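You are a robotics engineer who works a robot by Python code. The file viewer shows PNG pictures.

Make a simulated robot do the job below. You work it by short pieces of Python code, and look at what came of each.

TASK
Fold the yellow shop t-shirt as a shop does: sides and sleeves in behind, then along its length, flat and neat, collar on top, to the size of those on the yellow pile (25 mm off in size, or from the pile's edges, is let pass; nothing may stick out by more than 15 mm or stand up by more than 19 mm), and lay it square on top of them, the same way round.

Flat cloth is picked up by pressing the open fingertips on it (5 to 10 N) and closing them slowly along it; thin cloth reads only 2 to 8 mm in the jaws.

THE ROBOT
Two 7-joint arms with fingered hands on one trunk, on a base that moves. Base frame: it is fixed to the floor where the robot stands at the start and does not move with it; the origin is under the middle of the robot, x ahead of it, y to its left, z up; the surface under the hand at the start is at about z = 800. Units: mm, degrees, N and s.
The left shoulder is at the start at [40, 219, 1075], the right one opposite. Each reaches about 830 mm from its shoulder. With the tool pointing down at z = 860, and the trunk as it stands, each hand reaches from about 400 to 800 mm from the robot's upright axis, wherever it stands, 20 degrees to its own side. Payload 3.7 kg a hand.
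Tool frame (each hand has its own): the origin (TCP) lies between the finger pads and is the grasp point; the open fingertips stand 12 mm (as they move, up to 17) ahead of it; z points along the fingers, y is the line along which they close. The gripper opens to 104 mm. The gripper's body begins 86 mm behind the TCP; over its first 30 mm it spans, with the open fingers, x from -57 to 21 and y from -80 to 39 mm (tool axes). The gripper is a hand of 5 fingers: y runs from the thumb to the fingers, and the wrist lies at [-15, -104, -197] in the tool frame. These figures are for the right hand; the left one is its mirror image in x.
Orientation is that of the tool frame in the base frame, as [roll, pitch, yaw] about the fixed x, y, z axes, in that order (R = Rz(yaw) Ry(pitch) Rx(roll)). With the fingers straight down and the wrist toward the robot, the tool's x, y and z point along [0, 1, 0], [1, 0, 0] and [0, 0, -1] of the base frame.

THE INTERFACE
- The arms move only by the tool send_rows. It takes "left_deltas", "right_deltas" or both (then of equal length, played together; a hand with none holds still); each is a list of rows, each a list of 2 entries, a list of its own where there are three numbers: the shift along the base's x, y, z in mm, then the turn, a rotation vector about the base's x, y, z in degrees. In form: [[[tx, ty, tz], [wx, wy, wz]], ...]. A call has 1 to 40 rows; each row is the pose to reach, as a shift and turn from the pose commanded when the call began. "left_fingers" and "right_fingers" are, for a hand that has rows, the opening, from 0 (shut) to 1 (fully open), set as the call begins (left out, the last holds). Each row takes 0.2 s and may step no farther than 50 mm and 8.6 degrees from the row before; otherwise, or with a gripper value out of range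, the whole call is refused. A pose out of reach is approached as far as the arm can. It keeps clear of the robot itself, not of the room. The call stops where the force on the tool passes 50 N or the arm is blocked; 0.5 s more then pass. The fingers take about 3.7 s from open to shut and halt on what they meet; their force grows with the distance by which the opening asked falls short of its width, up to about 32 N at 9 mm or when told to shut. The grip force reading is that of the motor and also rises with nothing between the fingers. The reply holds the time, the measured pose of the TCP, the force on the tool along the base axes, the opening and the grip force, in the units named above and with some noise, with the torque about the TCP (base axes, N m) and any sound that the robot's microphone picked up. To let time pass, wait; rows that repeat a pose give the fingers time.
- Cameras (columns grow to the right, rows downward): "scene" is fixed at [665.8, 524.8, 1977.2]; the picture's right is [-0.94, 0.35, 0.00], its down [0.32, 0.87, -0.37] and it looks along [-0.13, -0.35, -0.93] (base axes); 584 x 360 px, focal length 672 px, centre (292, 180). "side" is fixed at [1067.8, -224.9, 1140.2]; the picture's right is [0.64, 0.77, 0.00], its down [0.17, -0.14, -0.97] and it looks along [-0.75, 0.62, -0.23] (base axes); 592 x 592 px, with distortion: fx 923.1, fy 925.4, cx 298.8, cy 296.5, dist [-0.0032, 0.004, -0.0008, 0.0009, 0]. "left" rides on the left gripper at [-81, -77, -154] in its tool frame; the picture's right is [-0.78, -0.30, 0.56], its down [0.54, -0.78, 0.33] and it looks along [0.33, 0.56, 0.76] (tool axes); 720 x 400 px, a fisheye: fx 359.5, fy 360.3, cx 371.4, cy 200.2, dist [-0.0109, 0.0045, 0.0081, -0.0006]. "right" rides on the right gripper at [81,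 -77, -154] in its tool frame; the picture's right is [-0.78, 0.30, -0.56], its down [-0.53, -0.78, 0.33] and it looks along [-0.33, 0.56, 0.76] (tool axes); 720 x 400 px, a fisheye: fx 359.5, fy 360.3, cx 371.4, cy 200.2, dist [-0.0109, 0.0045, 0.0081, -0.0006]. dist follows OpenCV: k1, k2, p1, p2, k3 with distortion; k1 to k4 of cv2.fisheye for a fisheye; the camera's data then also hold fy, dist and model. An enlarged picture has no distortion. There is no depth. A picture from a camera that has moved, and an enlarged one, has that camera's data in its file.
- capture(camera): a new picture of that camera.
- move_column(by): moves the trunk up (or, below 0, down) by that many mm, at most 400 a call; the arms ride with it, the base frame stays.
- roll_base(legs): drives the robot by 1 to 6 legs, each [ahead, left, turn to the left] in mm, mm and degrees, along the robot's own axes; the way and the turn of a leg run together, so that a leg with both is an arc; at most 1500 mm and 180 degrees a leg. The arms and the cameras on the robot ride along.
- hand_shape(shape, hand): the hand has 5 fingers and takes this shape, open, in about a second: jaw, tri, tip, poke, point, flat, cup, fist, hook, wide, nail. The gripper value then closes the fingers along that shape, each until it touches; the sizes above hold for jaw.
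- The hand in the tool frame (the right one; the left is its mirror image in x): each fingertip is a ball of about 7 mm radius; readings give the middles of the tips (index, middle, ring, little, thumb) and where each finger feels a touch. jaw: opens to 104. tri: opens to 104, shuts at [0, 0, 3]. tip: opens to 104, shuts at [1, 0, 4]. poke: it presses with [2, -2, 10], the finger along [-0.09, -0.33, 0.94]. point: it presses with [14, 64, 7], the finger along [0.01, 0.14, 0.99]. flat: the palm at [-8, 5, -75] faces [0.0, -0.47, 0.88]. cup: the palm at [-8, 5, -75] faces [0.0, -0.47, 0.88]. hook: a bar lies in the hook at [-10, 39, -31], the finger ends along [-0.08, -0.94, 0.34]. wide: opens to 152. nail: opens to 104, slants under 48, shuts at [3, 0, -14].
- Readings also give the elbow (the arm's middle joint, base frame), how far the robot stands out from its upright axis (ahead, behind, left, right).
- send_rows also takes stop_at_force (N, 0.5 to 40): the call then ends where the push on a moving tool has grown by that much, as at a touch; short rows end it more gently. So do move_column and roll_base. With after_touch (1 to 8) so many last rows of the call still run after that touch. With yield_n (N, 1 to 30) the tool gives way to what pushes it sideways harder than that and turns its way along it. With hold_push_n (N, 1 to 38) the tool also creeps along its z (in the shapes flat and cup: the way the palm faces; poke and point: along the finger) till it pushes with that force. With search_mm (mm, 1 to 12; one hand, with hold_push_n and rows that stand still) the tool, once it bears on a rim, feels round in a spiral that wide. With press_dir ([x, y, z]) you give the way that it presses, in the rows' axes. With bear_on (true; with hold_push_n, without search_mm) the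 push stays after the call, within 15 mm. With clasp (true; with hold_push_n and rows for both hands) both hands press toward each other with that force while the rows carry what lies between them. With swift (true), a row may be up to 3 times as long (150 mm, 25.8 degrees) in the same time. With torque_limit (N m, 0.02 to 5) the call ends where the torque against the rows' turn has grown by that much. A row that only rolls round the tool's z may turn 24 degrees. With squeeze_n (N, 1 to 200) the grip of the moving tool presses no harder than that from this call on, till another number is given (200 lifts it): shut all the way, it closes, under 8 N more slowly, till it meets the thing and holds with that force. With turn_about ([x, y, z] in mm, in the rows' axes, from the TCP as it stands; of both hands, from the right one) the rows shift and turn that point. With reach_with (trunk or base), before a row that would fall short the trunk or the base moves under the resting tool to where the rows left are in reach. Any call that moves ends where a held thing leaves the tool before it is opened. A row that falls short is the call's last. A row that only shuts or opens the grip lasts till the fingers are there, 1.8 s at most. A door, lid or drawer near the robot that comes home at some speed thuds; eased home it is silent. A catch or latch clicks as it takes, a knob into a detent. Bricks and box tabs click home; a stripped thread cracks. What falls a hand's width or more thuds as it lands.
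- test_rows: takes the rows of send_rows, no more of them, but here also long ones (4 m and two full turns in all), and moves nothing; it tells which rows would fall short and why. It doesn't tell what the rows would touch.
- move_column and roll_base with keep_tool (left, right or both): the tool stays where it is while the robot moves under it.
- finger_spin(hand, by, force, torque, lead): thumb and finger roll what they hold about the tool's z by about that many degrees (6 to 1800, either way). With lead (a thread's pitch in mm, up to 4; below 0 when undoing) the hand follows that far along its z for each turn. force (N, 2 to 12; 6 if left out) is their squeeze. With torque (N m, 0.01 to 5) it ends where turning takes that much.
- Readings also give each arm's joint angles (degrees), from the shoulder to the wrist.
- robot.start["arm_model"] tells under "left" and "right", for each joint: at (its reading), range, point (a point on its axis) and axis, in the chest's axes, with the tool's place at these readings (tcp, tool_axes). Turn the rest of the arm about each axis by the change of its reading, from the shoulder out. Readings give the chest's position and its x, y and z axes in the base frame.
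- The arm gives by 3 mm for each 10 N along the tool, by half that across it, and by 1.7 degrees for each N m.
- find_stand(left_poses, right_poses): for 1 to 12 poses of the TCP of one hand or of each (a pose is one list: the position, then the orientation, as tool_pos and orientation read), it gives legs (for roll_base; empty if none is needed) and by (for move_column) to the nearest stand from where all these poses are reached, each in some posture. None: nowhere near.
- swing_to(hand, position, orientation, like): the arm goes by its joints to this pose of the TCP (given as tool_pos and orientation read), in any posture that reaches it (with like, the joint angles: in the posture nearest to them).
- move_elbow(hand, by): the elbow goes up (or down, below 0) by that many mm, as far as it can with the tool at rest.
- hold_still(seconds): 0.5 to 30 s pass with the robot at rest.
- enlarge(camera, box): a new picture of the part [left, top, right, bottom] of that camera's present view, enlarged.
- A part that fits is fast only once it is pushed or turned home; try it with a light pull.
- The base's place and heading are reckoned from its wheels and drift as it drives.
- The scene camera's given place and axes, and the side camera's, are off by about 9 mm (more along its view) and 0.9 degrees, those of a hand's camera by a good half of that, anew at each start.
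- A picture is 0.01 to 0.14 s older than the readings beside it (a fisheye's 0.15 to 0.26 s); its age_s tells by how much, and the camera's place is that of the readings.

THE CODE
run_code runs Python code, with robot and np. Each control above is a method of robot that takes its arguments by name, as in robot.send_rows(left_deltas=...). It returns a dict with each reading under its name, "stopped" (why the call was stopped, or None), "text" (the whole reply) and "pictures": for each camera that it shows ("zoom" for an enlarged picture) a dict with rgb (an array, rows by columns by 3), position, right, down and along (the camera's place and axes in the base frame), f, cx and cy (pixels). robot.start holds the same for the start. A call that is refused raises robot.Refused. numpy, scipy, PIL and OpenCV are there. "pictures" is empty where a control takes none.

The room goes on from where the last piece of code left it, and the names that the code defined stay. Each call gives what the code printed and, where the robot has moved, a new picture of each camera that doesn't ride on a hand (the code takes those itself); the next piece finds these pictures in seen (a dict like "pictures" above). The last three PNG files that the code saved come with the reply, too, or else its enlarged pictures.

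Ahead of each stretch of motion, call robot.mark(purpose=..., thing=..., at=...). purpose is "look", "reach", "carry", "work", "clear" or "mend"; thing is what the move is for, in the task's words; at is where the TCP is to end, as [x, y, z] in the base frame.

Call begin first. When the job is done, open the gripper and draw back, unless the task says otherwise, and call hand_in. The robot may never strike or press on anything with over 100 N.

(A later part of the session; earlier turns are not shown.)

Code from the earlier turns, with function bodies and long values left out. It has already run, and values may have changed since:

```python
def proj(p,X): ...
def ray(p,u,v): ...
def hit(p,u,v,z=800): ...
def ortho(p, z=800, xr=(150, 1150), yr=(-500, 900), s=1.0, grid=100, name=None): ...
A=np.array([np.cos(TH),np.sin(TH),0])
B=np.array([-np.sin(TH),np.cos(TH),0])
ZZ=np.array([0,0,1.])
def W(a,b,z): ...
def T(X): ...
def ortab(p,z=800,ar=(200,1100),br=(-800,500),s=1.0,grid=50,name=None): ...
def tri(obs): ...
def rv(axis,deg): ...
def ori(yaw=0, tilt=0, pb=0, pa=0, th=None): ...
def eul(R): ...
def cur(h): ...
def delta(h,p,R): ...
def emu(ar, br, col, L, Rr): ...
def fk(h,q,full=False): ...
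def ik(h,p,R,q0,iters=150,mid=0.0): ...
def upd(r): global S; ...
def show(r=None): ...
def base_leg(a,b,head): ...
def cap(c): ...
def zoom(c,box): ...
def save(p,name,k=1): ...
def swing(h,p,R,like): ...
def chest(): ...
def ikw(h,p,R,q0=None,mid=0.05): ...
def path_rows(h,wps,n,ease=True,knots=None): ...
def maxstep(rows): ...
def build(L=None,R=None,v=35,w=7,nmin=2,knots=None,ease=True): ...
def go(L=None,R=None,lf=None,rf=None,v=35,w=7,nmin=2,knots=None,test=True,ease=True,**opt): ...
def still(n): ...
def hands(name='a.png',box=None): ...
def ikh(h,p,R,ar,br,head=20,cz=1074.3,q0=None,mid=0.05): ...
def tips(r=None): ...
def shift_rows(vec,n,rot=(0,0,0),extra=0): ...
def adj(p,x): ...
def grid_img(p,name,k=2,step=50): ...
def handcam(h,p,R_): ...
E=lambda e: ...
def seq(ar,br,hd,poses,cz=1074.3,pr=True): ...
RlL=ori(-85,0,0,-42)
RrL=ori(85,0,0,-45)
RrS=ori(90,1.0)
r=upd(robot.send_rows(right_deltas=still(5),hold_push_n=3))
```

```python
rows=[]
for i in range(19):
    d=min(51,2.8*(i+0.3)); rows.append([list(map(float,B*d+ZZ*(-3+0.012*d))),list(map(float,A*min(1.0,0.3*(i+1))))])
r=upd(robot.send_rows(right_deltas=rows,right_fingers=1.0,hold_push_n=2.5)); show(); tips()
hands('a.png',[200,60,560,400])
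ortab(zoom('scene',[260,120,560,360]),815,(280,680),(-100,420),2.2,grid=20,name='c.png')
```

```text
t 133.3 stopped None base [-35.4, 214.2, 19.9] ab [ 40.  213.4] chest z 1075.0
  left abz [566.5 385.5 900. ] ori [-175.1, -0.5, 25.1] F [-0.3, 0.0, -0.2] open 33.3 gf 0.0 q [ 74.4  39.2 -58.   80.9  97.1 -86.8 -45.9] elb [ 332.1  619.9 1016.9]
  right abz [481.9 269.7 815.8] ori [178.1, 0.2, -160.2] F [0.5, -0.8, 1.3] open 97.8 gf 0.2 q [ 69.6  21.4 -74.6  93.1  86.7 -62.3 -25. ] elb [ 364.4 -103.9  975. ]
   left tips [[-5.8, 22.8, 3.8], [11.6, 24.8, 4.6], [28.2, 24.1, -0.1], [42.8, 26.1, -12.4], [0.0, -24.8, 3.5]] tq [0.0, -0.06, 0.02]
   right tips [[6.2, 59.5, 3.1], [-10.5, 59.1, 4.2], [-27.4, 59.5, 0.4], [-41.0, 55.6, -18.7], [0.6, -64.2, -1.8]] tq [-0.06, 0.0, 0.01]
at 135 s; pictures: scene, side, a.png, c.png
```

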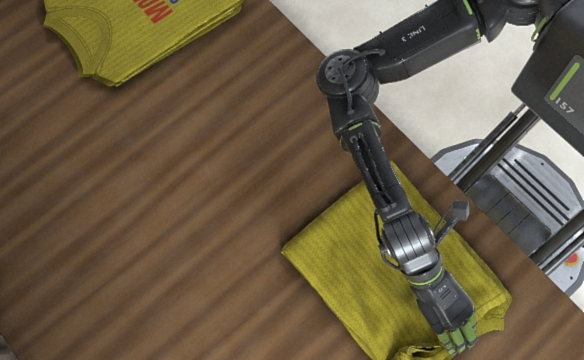

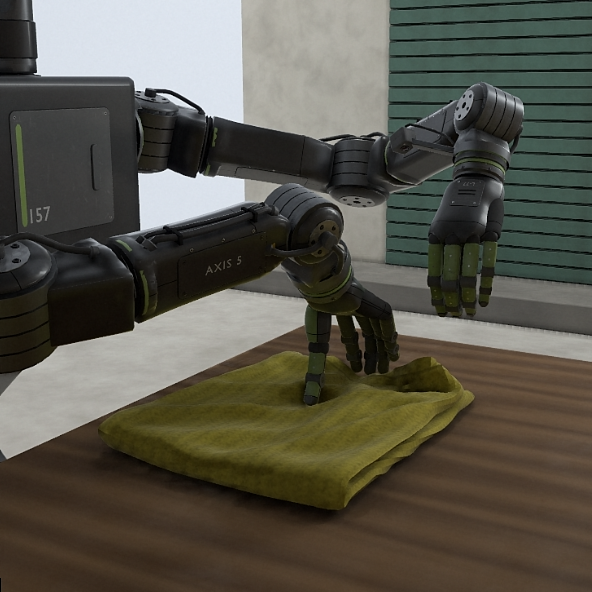

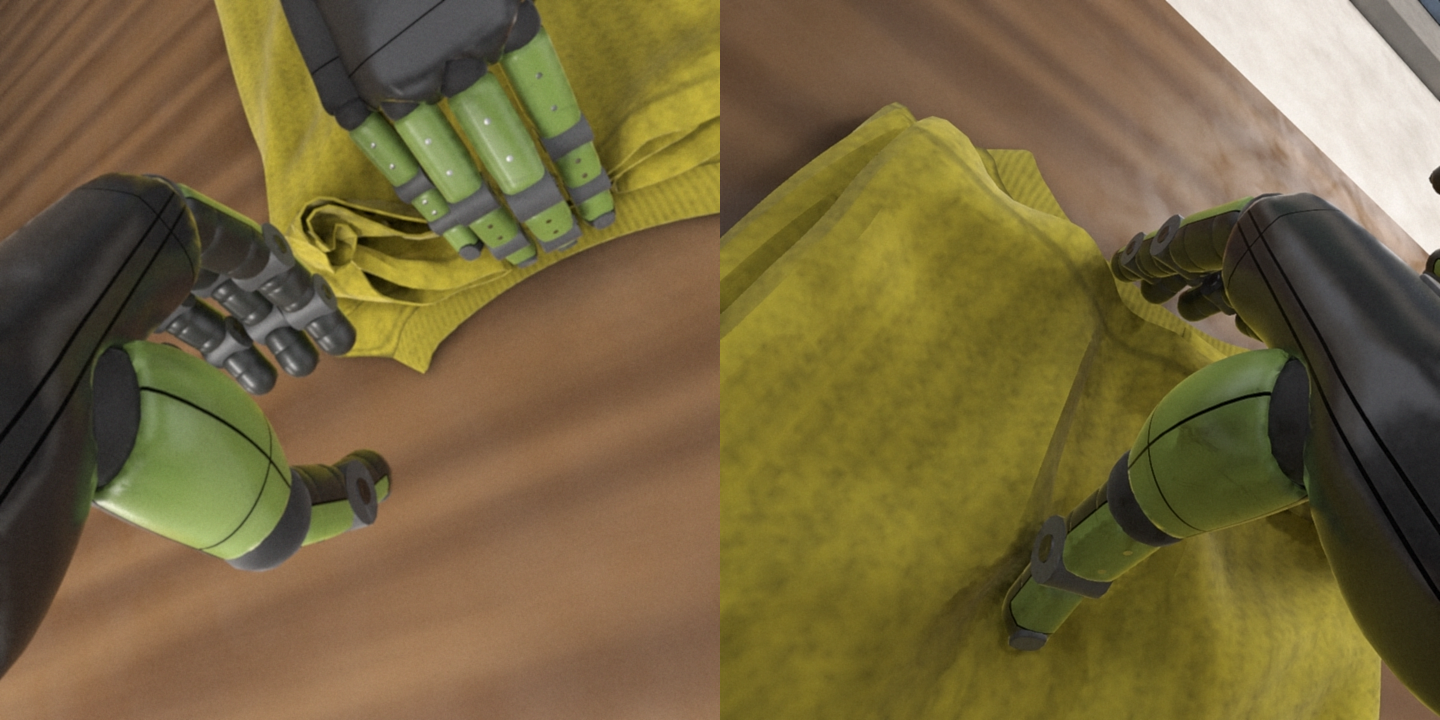

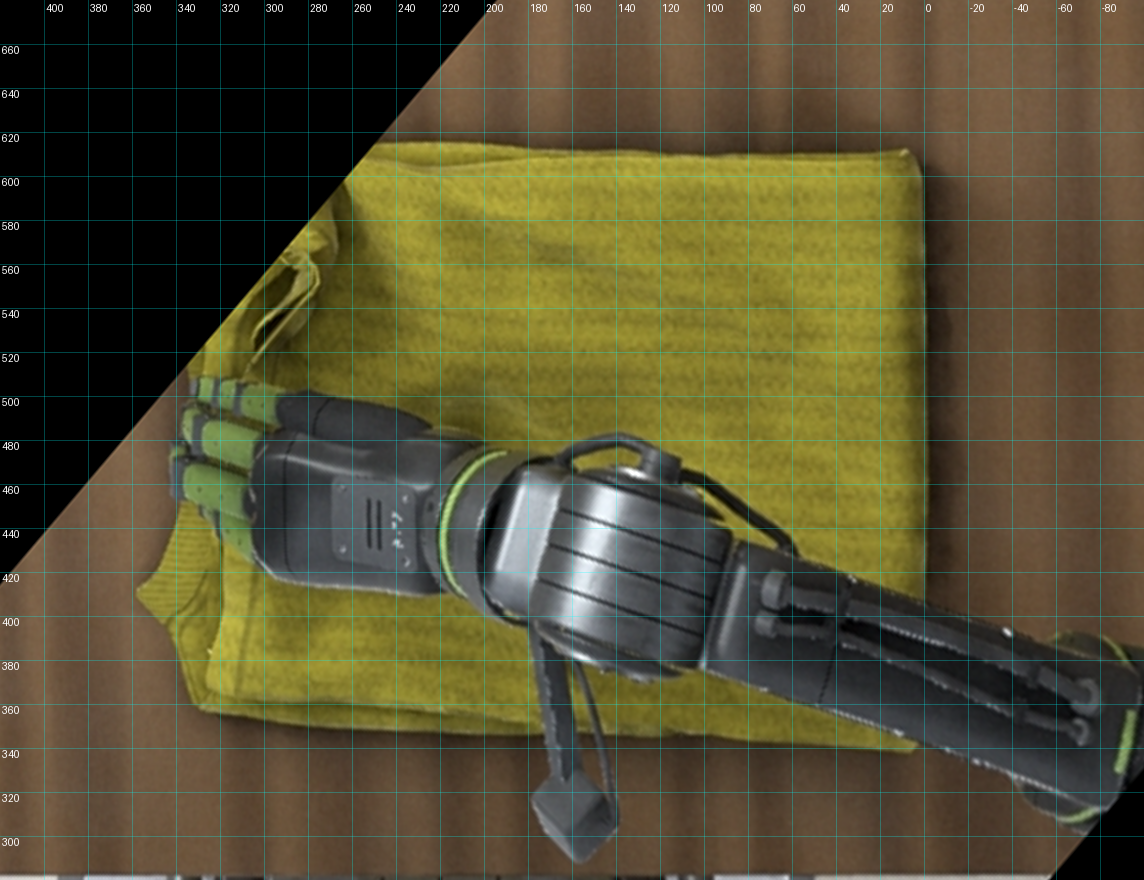

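```python
L1=zoom('left',[320,110,450,260]); save(L1,'a.png',1.4)
ortab(L1,822,(490,640),(210,380),6,grid=20,name='b.png')
save(zoom('side',[370,330,490,450]),'c.png',1.5)
```

```text
at 135 s; pictures: a.png, b.png, c.png
```

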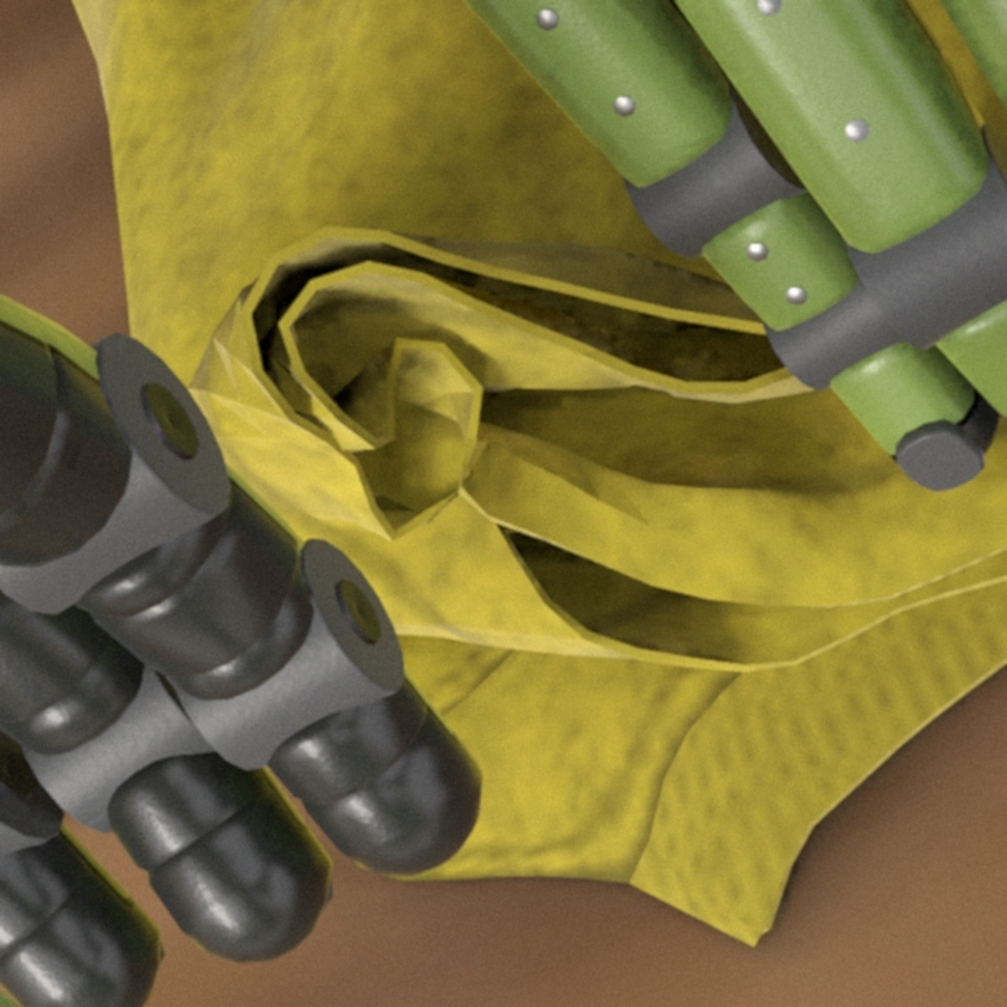

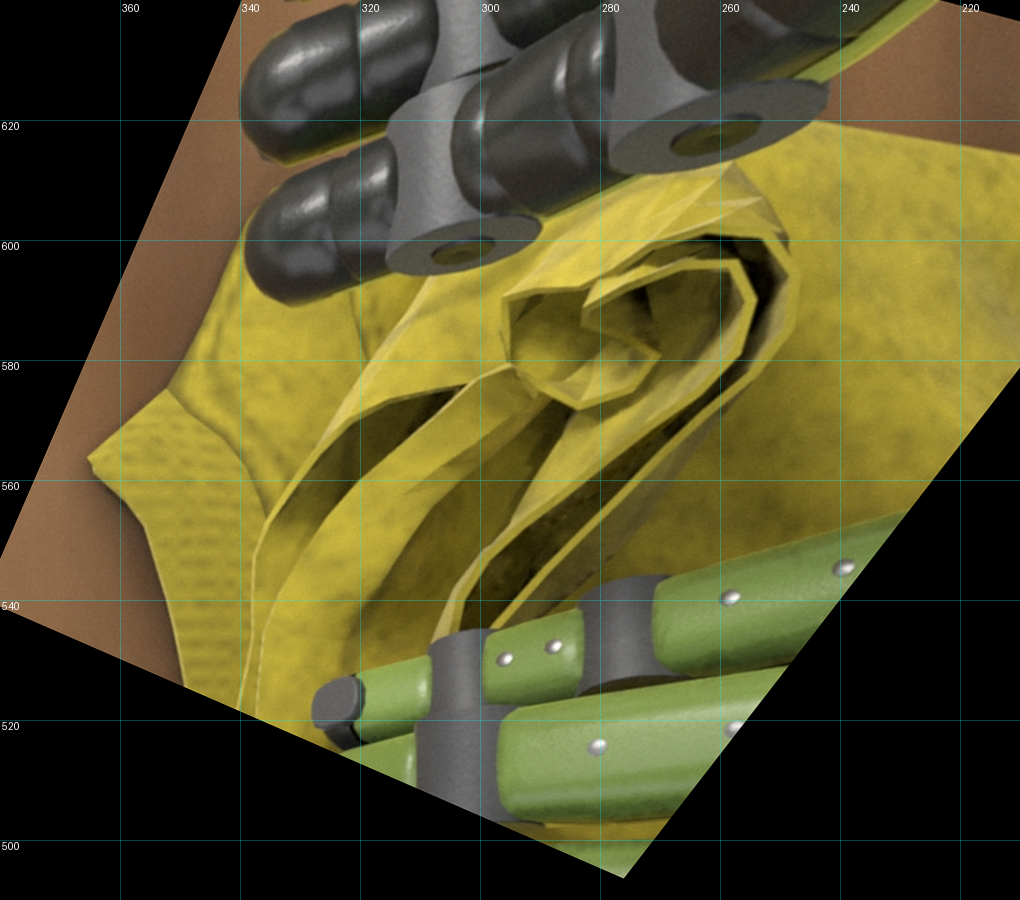

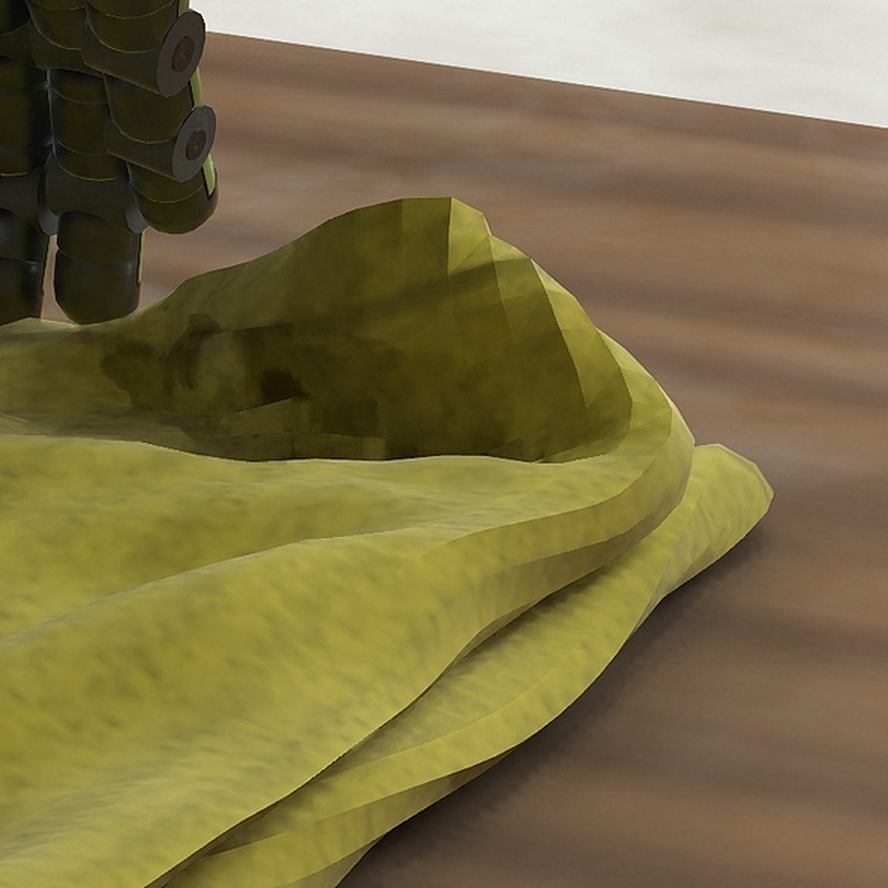

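```python
robot.mark(purpose='mend',thing='yellow t-shirt, far corner of the hem',at=list(map(float,W(590,384,843))))
RlS=ori(-92,-20)
r=go(L=[(W(577,300,905),RlS),(W(574,268,885),RlS),(W(573,268,846),RlS)],lf=0.67,knots=[0.45,0.72,1],nmin=9)
if r:
    r=go(L=[(W(578,325,845),RlS),(W(584,384,842),RlS),(W(584,400,885),ori(-92,-12))],knots=[0.4,0.8,1],nmin=15)
L1=zoom('left',[280,40,560,320]); save(L1,'a.png',1.4)
save(zoom('side',[270,300,500,480]),'c.png',1.5)
```

```text
t 136.7 stopped None base [-35.4, 214.2, 19.9] ab [ 40.  213.4] chest z 1074.9
  left abz [572.6 266.9 846.4] ori [-159.9, 0.1, 18.0] F [-0.1, 0.1, -0.1] open 70.7 gf 0.0 q [ 78.5  16.7 -70.8  69.9  85.1 -88.1 -41.1] elb [ 386.1  505.5 1020.1]
  right abz [482.  268.7 815.9] ori [178.1, 0.2, -160.2] F [0.2, -0.4, 1.3] open 99.8 gf 0.0 q [ 69.7  21.5 -74.6  93.2  86.6 -62.3 -25. ] elb [ 364.4 -103.9  975. ]
t 140.3 stopped None base [-35.4, 214.2, 19.9] ab [ 40.  213.4] chest z 1074.3
  left abz [584.6 400.3 885.2] ori [-168.1, 0.3, 17.9] F [-0.3, 0.1, -0.4] open 71.0 gf 0.0 q [ 78.2  34.2 -62.8  71.1  95.1 -92.4 -56.2] elb [ 350.   596.2 1027.9]
  right abz [481.9 269.2 815.8] ori [178.1, 0.2, -160.3] F [0.0, -0.3, 1.2] open 98.8 gf 0.2 q [ 69.7  21.5 -74.6  93.2  86.7 -62.3 -25. ] elb [ 364.4 -103.9  975. ]
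at 140 s; pictures: scene, side, a.png, c.png
```

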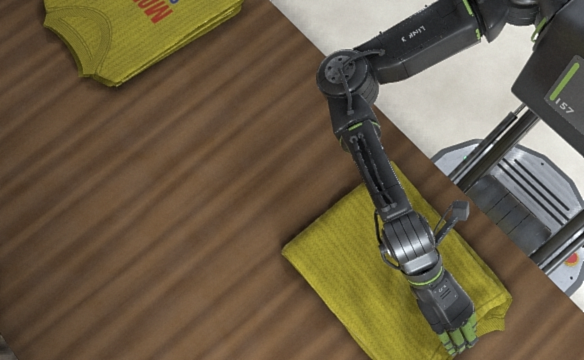

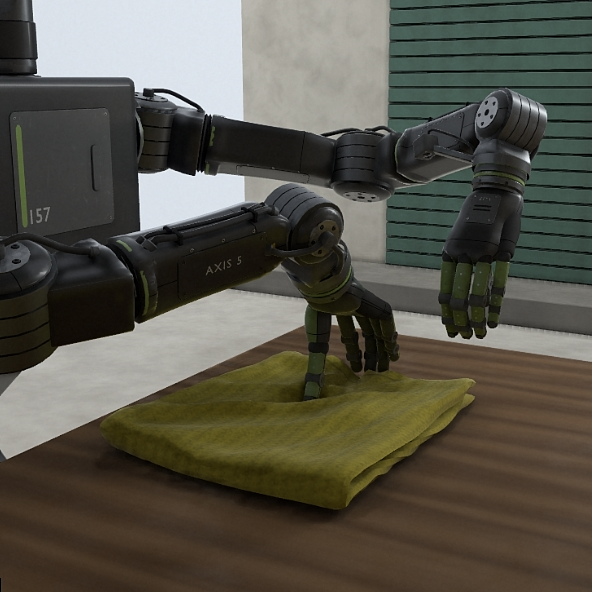

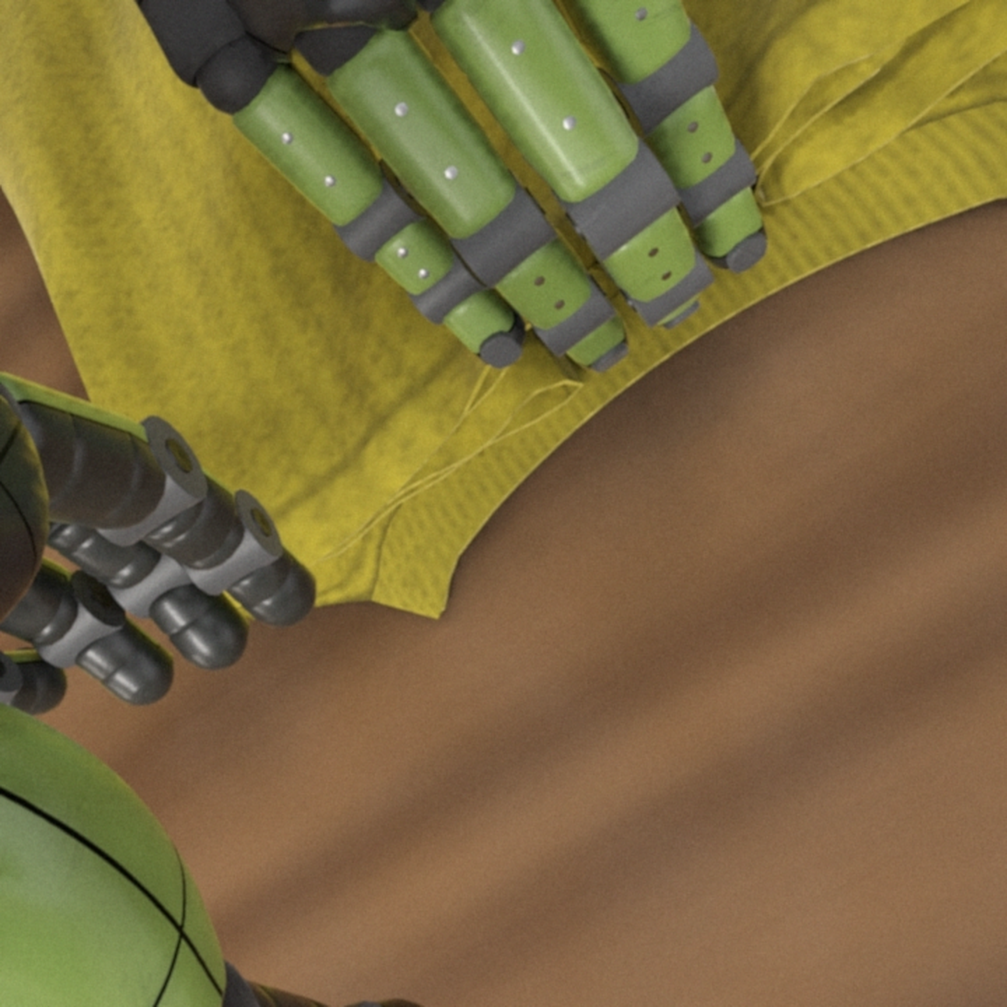

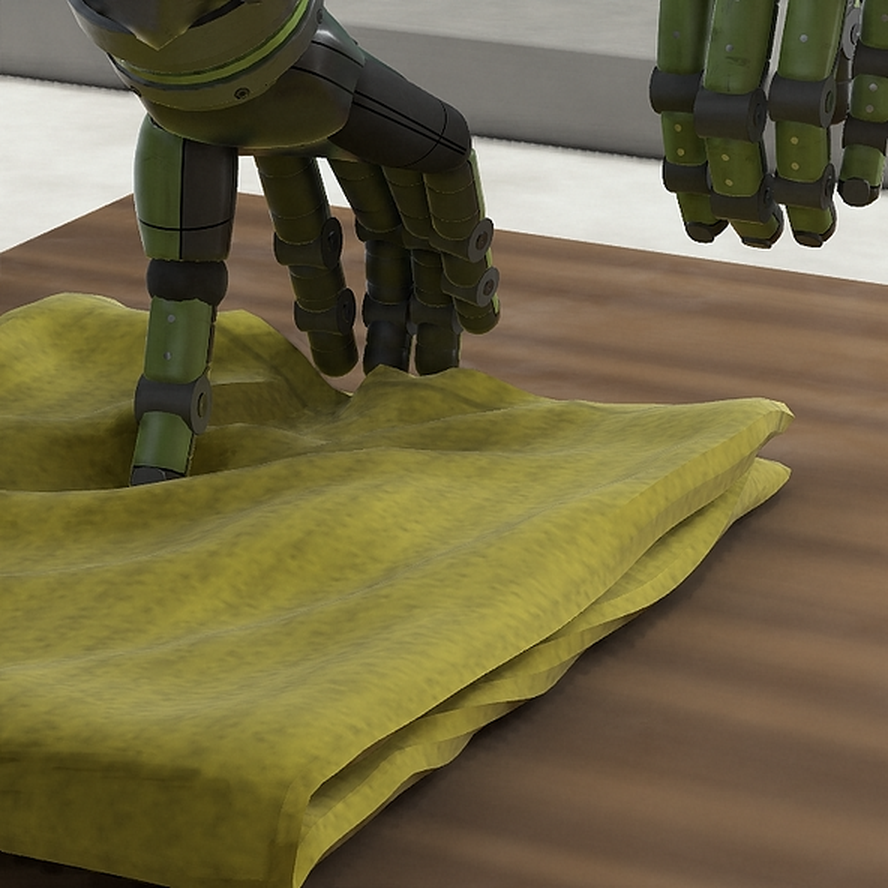

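```python
def rotposes(C0,C1,dl,dr,yl0,yr0,z=822,n=3):
    out=[]
    for i in range(n+1):
        f=i/n; th=90*f; c=np.array(C0)*(1-f)+np.array(C1)*f; Rm=rv(ZZ,th)[:2,:2]
        l=c+Rm@np.array(dl); r_=c+Rm@np.array(dr)
        out.append((f'rot{th:.0f}',0,(W(*l,z),ori(yl0+th)),(W(*r_,z),ori(yr0+th))))
    return out
best=[]
for ar in (-120,-170):
  for br in (140,200):
    for yl0,yr0 in ((-90,-30),(-70,-45),(-90,-50)):
        ps=rotposes((485,168),(400,150),(3,80),(-3,-115),yl0,yr0)
        best.append((seq(ar,br,0,ps,pr=False),ar,br,yl0,yr0))
best.sort(reverse=True); print(best)
_,ar,br,yl0,yr0=best[0]; seq(ar,br,0,rotposes((485,168),(400,150),(3,80),(-3,-115),yl0,yr0))
for ar in (-170,-230,-300):
    print(ar)
    seq(ar,150,0,[('pre ',0,(W(240,250,800),ori(-12,62)),(W(240,50,800),ori(12,62))),('grip',0,(W(290,250,830),ori(-12,62)),(W(290,50,830),ori(12,62))),('mid ',0,(W(320,250,1000),ori(-12,40)),(W(320,50,1000),ori(12,40))),('hang',0,(W(345,250,1220),ori(-12,30)),(W(345,50,1220),ori(12,30)))])
```

```text
[(15.6, -120, 200, -70, -45), (14.8, -120, 140, -70, -45), (14.7, -120, 140, -90, -30), (12.9, -120, 140, -90, -50), (12.2, -120, 200, -90, -30), (12.2, -120, 200, -90, -50), (1.2, -170, 140, -70, -45), (-0.0, -170, 200, -70, -45), (-38.1, -170, 200, -90, -30), (-38.1, -170, 200, -90, -50), (-43.1, -170, 140, -90, -30), (-43.1, -170, 140, -90, -50)]
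rot0 | l [ 71  18 -62  57  86 -69 -39] e0.0 m32 elb[213 496 987] | r [ 76  20 -79  77  39 -99  96] e0.0 m16 elb[ 215 -113 1007]
rot30 | l [ 66  28 -67  94  57 -67  20] e0.0 m48 elb[186 549 965] | r [ 72  24 -71  78  38 -81  65] e0.0 m34 elb[ 202 -135  988]
rot60 | l [ 72  22 -80 108  40 -86  72] e0.0 m29 elb[206 518 987] | r [ 70  23 -65  71  49 -67  30] e0.0 m46 elb[ 202 -127  979]
rot90 | l [ 88   4 -99 102  54 -99 117] e0.0 m16 elb[ 236  421 1062] | r [ 71  18 -64  62  69 -62  -8] e0.0 m37 elb[ 212 -103  984]
-170
pre  | l [  5  44 -61 124 -79 -55 101] e0.0 m20 elb[-101  574  836] | r [  5  43 -62 124 -79 -55 100] e0.0 m20 elb[ -99 -275  833]
grip | l [ 11  41 -55 123 -68 -50  94] e0.0 m21 elb[-73 564 833] | r [ 11  41 -56 123 -67 -50  93] e0.0 m21 elb[ -71 -266  831]
mid  | l [ 63  45 -58 137  13 -81  65] e0.0 m7 elb[ 85 579 978] | r [ 63  44 -59 137  13 -82  65] e0.0 m7 elb[  88 -279  976]
hang | l [112  38 -64 106  62 -85  54] e0.0 m30 elb[ 108  546 1182] | r [112  37 -65 106  62 -85  55] e0.0 m30 elb[ 110 -247 1183]
-230
pre  | l [ 10  39 -56 117 -74 -48 101] e0.0 m27 elb[-134  556  826] | r [ 11  39 -56 117 -73 -48 100] e0.0 m27 elb[-133 -257  823]
grip | l [ 15  36 -50 114 -63 -42  93] e0.0 m30 elb[-108  540  822] | r [ 16  35 -50 114 -63 -42  92] e0.0 m30 elb[-106 -242  821]
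mid  | l [ 64  42 -57 125  15 -72  61] e0.0 m19 elb[ 35 567 976] | r [ 64  41 -58 125  14 -72  61] e0.0 m19 elb[  38 -267  975]
hang | l [107  32 -61  94  57 -81  46] e0.0 m34 elb[  71  522 1165] | r [107  32 -62  94  56 -81  46] e0.0 m34 elb[  73 -223 1165]
-300
pre  | l [ 14  32 -47 106 -71 -36 100] e0.0 m38 elb[-180  521  810] | r [ 15  32 -48 106 -71 -37  99] e0.0 m38 elb[-177 -224  809]
grip | l [ 20  27 -42 101 -62 -30  91] e0.0 m43 elb[-148  501  810] | r [ 21  27 -43 101 -62 -31  91] e0.0 m43 elb[-146 -203  810]
mid  | l [ 66  37 -57 109  16 -62  56] e0.0 m35 elb[-16 544 977] | r [ 66  36 -57 109  16 -62  56] e0.0 m35 elb[ -14 -245  976]
hang | l [103  25 -58  77  52 -75  35] e0.0 m40 elb[  23  484 1154] | r [104  24 -59  76  52 -75  35] e0.0 m40 elb[  24 -185 1154]
at 140 s; pictures: none, as the robot has not moved
```

```python
robot.mark(purpose='reach',thing='yellow t-shirt, folded packet',at=list(map(float,W(488,238,822))))
r=go(R=[(W(482,269,850),ori(90,1)),(W(490,215,895),ori(60,0))],rf=0.4,knots=[0.35,1],nmin=6)
r=upd(robot.roll_base(legs=[base_leg(-120,170,20)])); show()
Zc=zoom('scene',[260,120,560,360]); ortab(Zc,818,(280,680),(-100,420),2.2,grid=20,name='c.png')
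save(zoom('side',[80,270,500,560]),'b.png',1.7)
hands('a.png')
```

```text
t 142.4 stopped None base [-35.4, 214.2, 19.9] ab [ 40.  213.4] chest z 1076.1
  left abz [584.2 400.4 884.7] ori [-168.0, 0.3, 17.9] F [-0.1, 0.2, -0.3] open 71.0 gf 0.0 q [ 77.9  34.3 -62.9  71.2  95.  -92.2 -56.3] elb [ 350.3  597.3 1029.1]
  right abz [489.7 215.7 895.1] ori [179.7, 0.0, 170.1] F [0.2, -0.2, 0.1] open 42.6 gf 0.0 q [ 78.1  31.2 -72.4 109.   73.9 -67.8  15.9] elb [ 355.8 -153.9 1024.9]
t 144.4 stopped None base [-161.7, 123.3, 19.8] ab [-109.8  171.2] chest z 1076.0
  left abz [427.2 359.1 884.8] ori [-168.0, 0.3, 18.0] F [0.0, 0.2, -0.4] open 71.0 gf 0.1 q [ 77.9  34.3 -62.9  71.1  95.  -92.2 -56.3] elb [ 193.4  554.4 1029. ]
  right abz [333.7 173.4 895.1] ori [179.8, 0.1, 170.2] F [0.1, -0.1, -0.3] open 42.6 gf 0.0 q [ 78.2  31.2 -72.4 108.8  74.1 -67.9  15.6] elb [ 198.9 -195.9 1025. ]
at 144 s; pictures: scene, side, c.png, b.png, a.png
```

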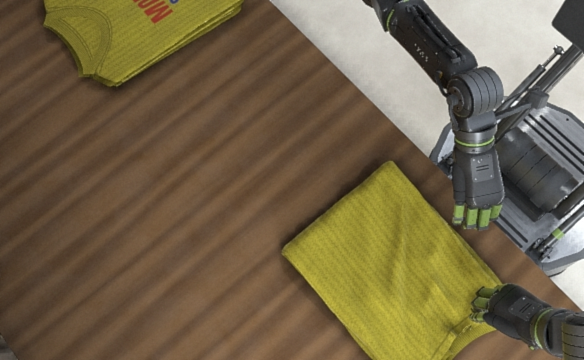

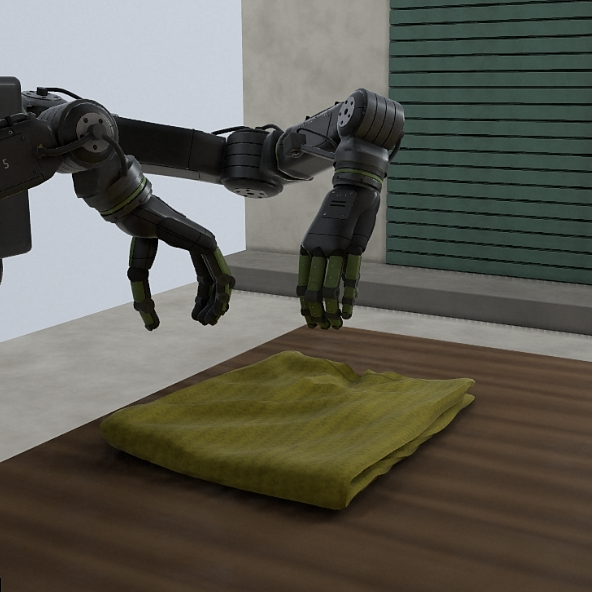

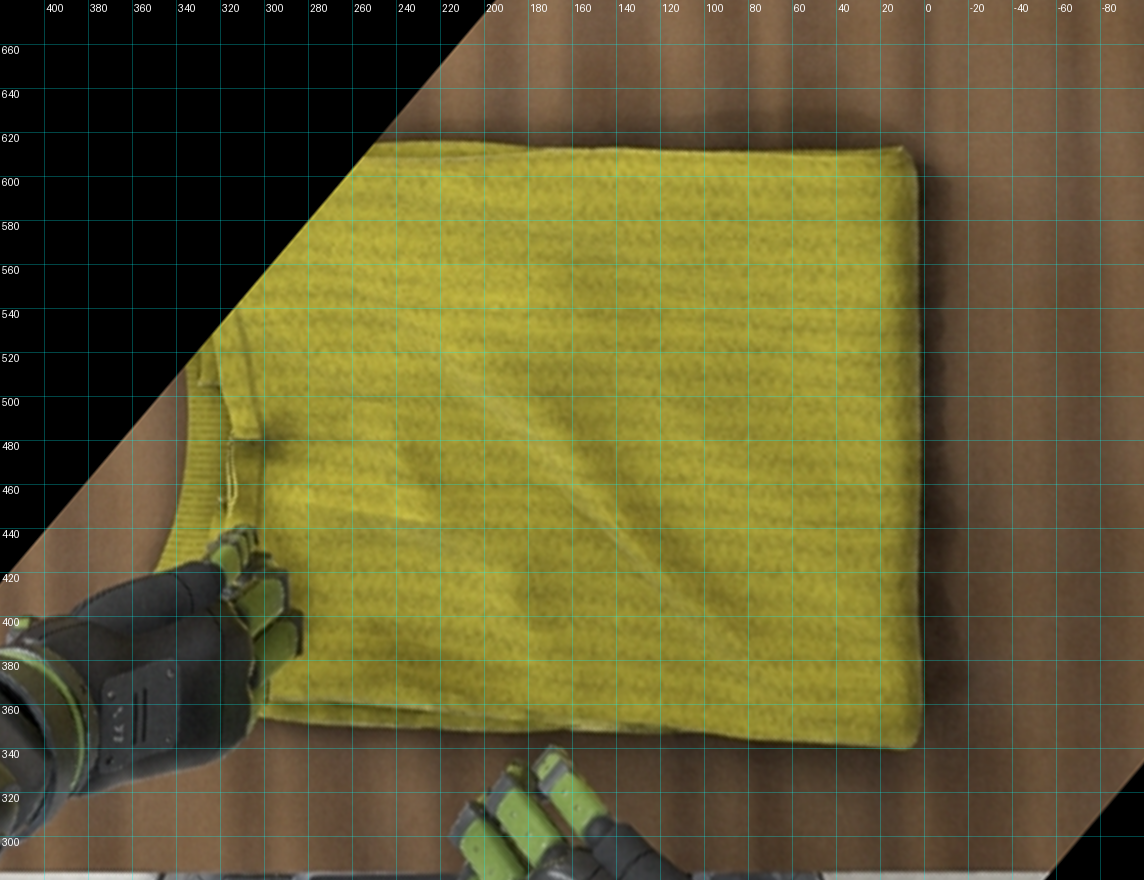

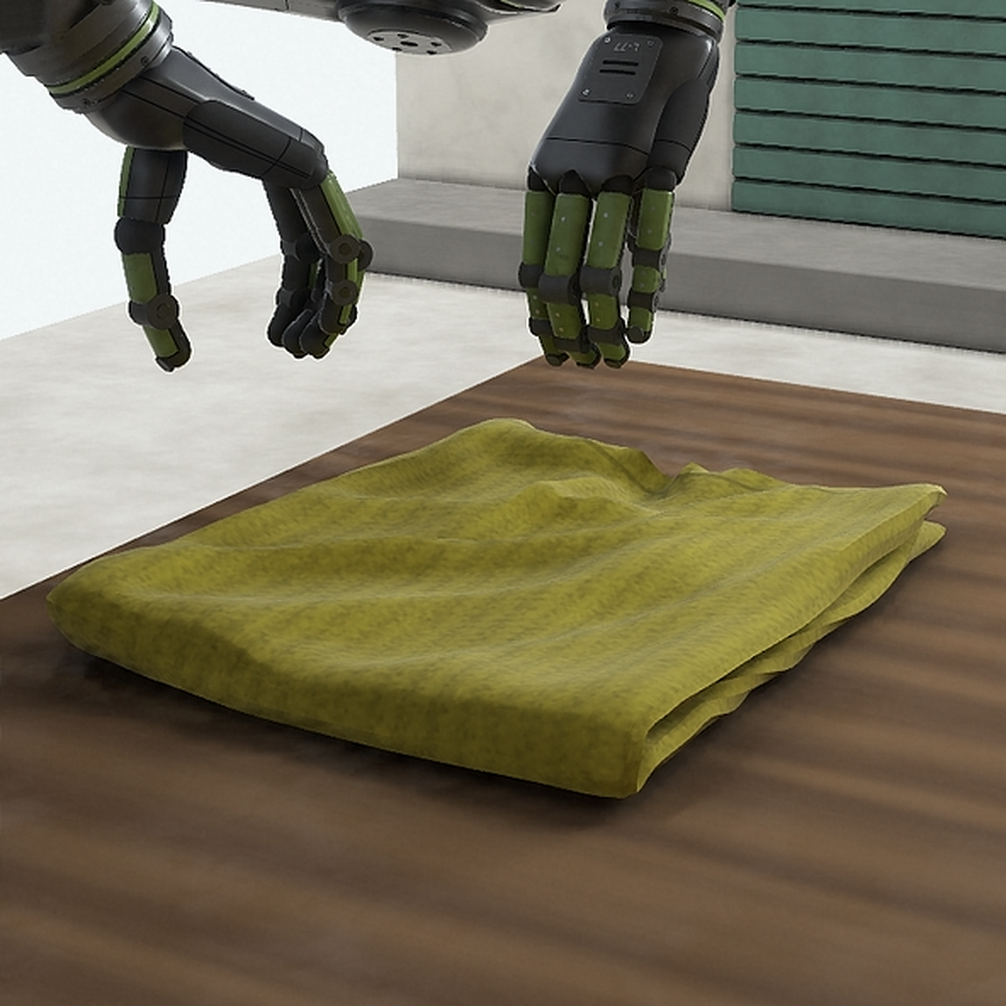

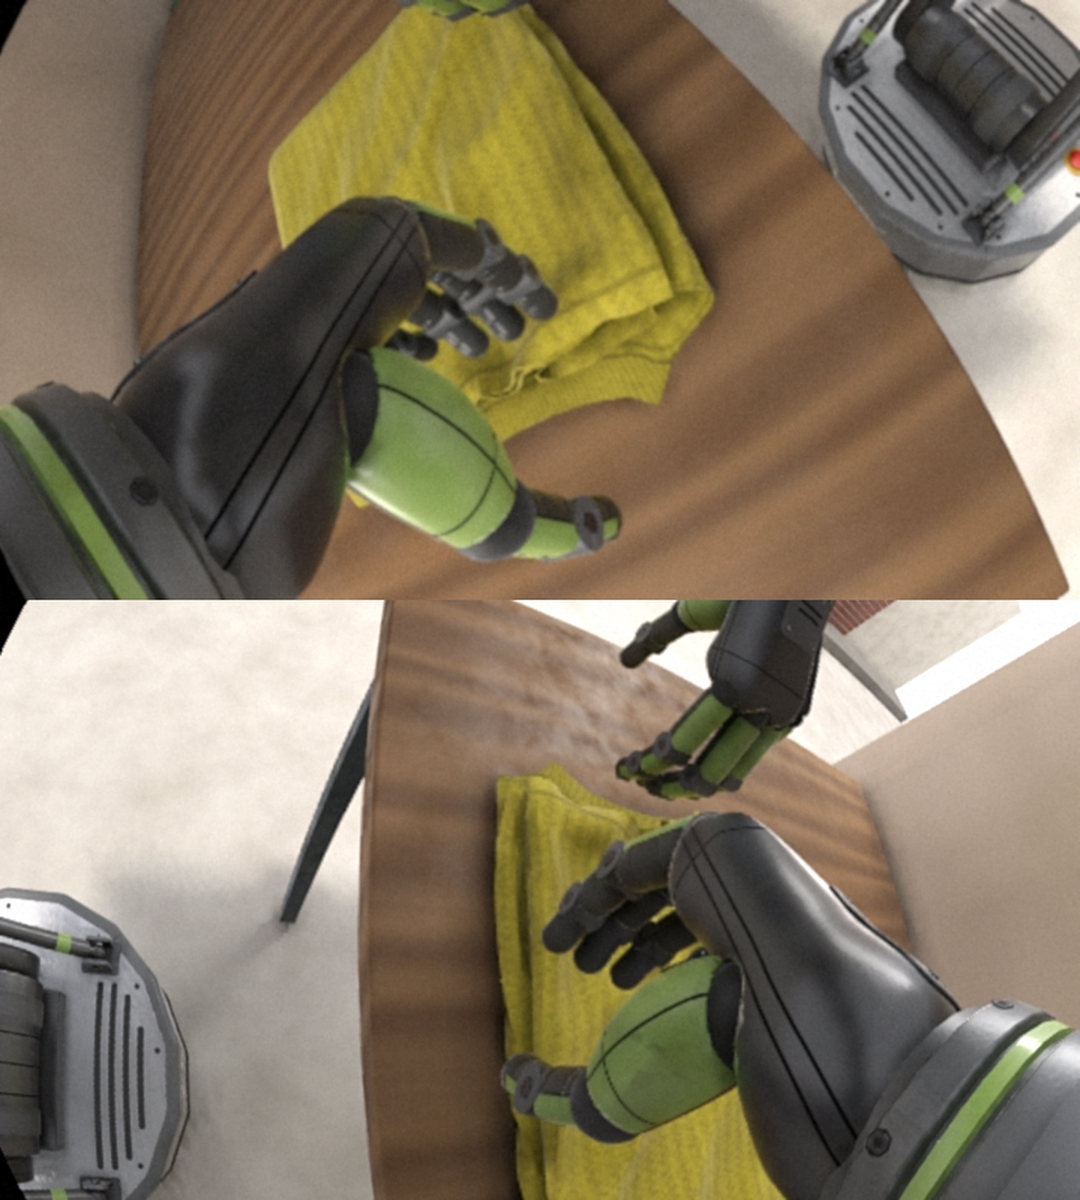

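```python
L1=cap('left');R1=cap('right')
print('edge L',T(hit(L1,850/1.5,192/1.5,800)),T(hit(L1,1000/1.5,420/1.5,800)),'edge R',T(hit(R1,371/1.5,200/1.5,800)),T(hit(R1,370/1.5,450/1.5,800)))
print('shoulder corner',T(hit(L1,713/1.5,298/1.5,808)),'tip',T(hit(L1,661/1.5,403/1.5,803)))
RlT=ori(-75); RrT=ori(-35)
r=go([(W(470,290,885),ori(-82,-5)),(W(486,243,862),RlT),(W(486,240,827),RlT)],[(W(430,90,892),ori(5)),(W(488,50,865),RrT),(W(488,48,825),RrT)],lf=0.4,rf=0.4,knots=[0.45,0.82,1],w=7.5)
if r:
    r=upd(robot.send_rows(left_deltas=still(7),right_deltas=still(7),hold_push_n=4)); show(); tips()
```

```text
edge L [284.4 334.7 800. ] [285.  461.9 800. ] edge R [294.8 298.7 800. ] [291.  166.7 800. ]
shoulder corner [368.8 339.4 808. ] tip [417.1 366.7 803. ]
t 149.6 stopped None base [-161.7, 123.3, 19.8] ab [-109.8  171.2] chest z 1076.9
  left abz [486.  239.8 827.4] ori [179.9, -0.1, 35.0] F [0.0, 0.2, 0.4] open 41.6 gf 0.0 q [ 71.8  20.8 -62.1  59.5  89.7 -71.  -44.8] elb [215.5 486.9 991.9]
  right abz [487.5  47.6 824.8] ori [179.9, 0.0, 75.1] F [0.3, -0.1, 0.5] open 42.6 gf 0.1 q [ 75.6  20.8 -77.9  80.9  38.2 -95.2  89.6] elb [ 218.6 -142.3 1006. ]
t 151.3 stopped None base [-161.7, 123.3, 19.8] ab [-109.8  171.2] chest z 1076.9
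  left abz [486.1 240.1 823.3] ori [179.7, -0.2, 35.1] F [0.3, 0.3, 3.4] open 42.1 gf 0.0 q [ 71.3  20.8 -62.   59.3  89.6 -70.5 -45.2] elb [214.4 487.1 989.1]
  right abz [487.6  47.7 819.6] ori [179.8, -0.1, 75.1] F [0.5, -0.1, 3.4] open 40.0 gf 0.1 q [ 75.   20.7 -78.1  80.5  37.7 -94.6  89.7] elb [ 217.4 -141.9 1003. ]
   left tips [[-6.1, 28.0, 4.3], [11.1, 27.3, 4.2], [27.9, 29.2, 0.3], [42.1, 30.3, -11.3], [-0.8, -29.2, 3.4]] tq [-0.09, -0.11, 0.02]
   right tips [[5.8, 28.0, 3.9], [-11.6, 27.9, 4.1], [-27.4, 27.8, -0.4], [-43.6, 30.7, -12.5], [-1.0, -28.4, 2.9]] tq [-0.02, 0.05, -0.02]
at 151 s; pictures: scene, side
```

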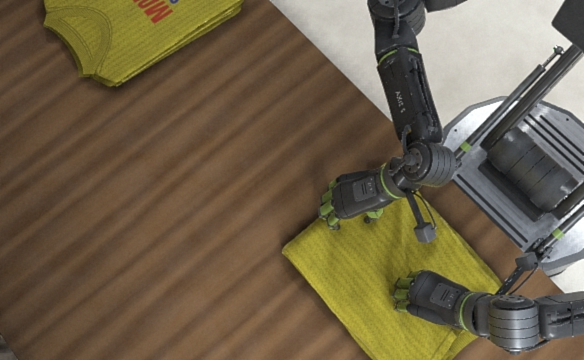

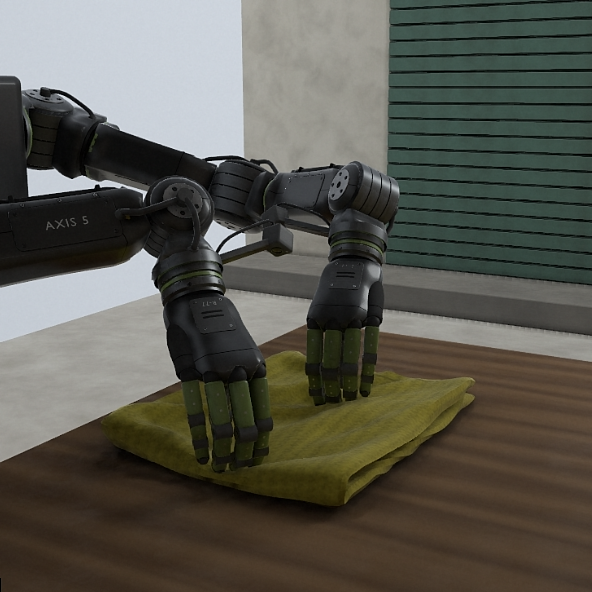

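```python
robot.mark(purpose='carry',thing='yellow t-shirt, turn the packet to the table edge',at=list(map(float,W(352,153,823))))
C0=W(491,175,0); C1=W(420,160,0); N=28; kw={'left_deltas':[],'right_deltas':[]}
for i in range(1,N+1):
    f=i/N; fr=min(1,f/0.93); fr=0.5*fr+0.25*(1-np.cos(np.pi*fr)); g=f**3*(4-3*f)
    Rm=rv(ZZ,92*fr); c=C0+(C1-C0)*g
    for h in ('left','right'):
        p0,Rc=cur(h); kw[h+'_deltas'].append(delta(h,c+Rm@(p0-C0),Rm@Rc))
t=robot.test_rows(**kw)['text']; print(t[:400],maxstep(kw['left_deltas']),maxstep(kw['right_deltas']))
if 'would fall short' not in t:
    r=upd(robot.send_rows(**kw,hold_push_n=4)); show(); tips()
ortab(zoom('scene',[260,120,584,360]),815,(180,680),(-60,400),2.2,grid=20,name='c.png')
hands('a.png')
```

```text
every row is in reach
left fingertips at the last pose, as now bent (base frame): [[307.0, 277.0, 817.0], [297.0, 291.0, 817.0], [287.0, 305.0, 820.0], [280.0, 317.0, 833.0], [258.0, 248.0, 818.0]]
right fingertips at the last pose, as now bent (base frame): [[459.0, 368.0, 814.0], [476.0, 364.0, 815.0], [492.0, 360.0, 818.0], [508.0, 360.0, 830.0], [453.0, 311.0, 815.0]] (np.float64(8.454818546767338), np.float64(4.535014141872399)) (np.float64(7.3681296385160895), np.float64(4.535014141872424))
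t 157.6 stopped None base [-161.7, 123.3, 19.8] ab [-109.8  171.2] chest z 1076.9
  left abz [356.1 153.6 821.4] ori [179.8, -0.2, 126.9] F [1.5, 1.7, 4.0] open 42.1 gf 0.1 q [  61.2    7.5  -70.1  101.8   23.7 -112.4   86.8] elb [205.8 413.3 931. ]
  right abz [548.9 160.9 817.2] ori [180.0, 0.3, 166.8] F [1.2, -1.3, 3.8] open 42.4 gf 0.0 q [ 76.2   4.7 -63.9  36.7  81.  -60.8 -33.6] elb [ 234.2  -55.7 1010. ]
   left tips [[-6.1, 28.0, 4.3], [11.1, 27.3, 4.2], [27.9, 29.2, 0.3], [42.1, 30.3, -11.3], [-0.8, -29.2, 3.4]] tq [0.09, -0.17, 0.0]
   right tips [[5.8, 28.0, 3.9], [-11.6, 27.9, 4.1], [-27.4, 27.8, -0.4], [-43.6, 30.7, -12.5], [-1.0, -28.4, 2.9]] tq [0.01, 0.04, 0.03]
at 159 s; pictures: scene, side, c.png, a.png
```

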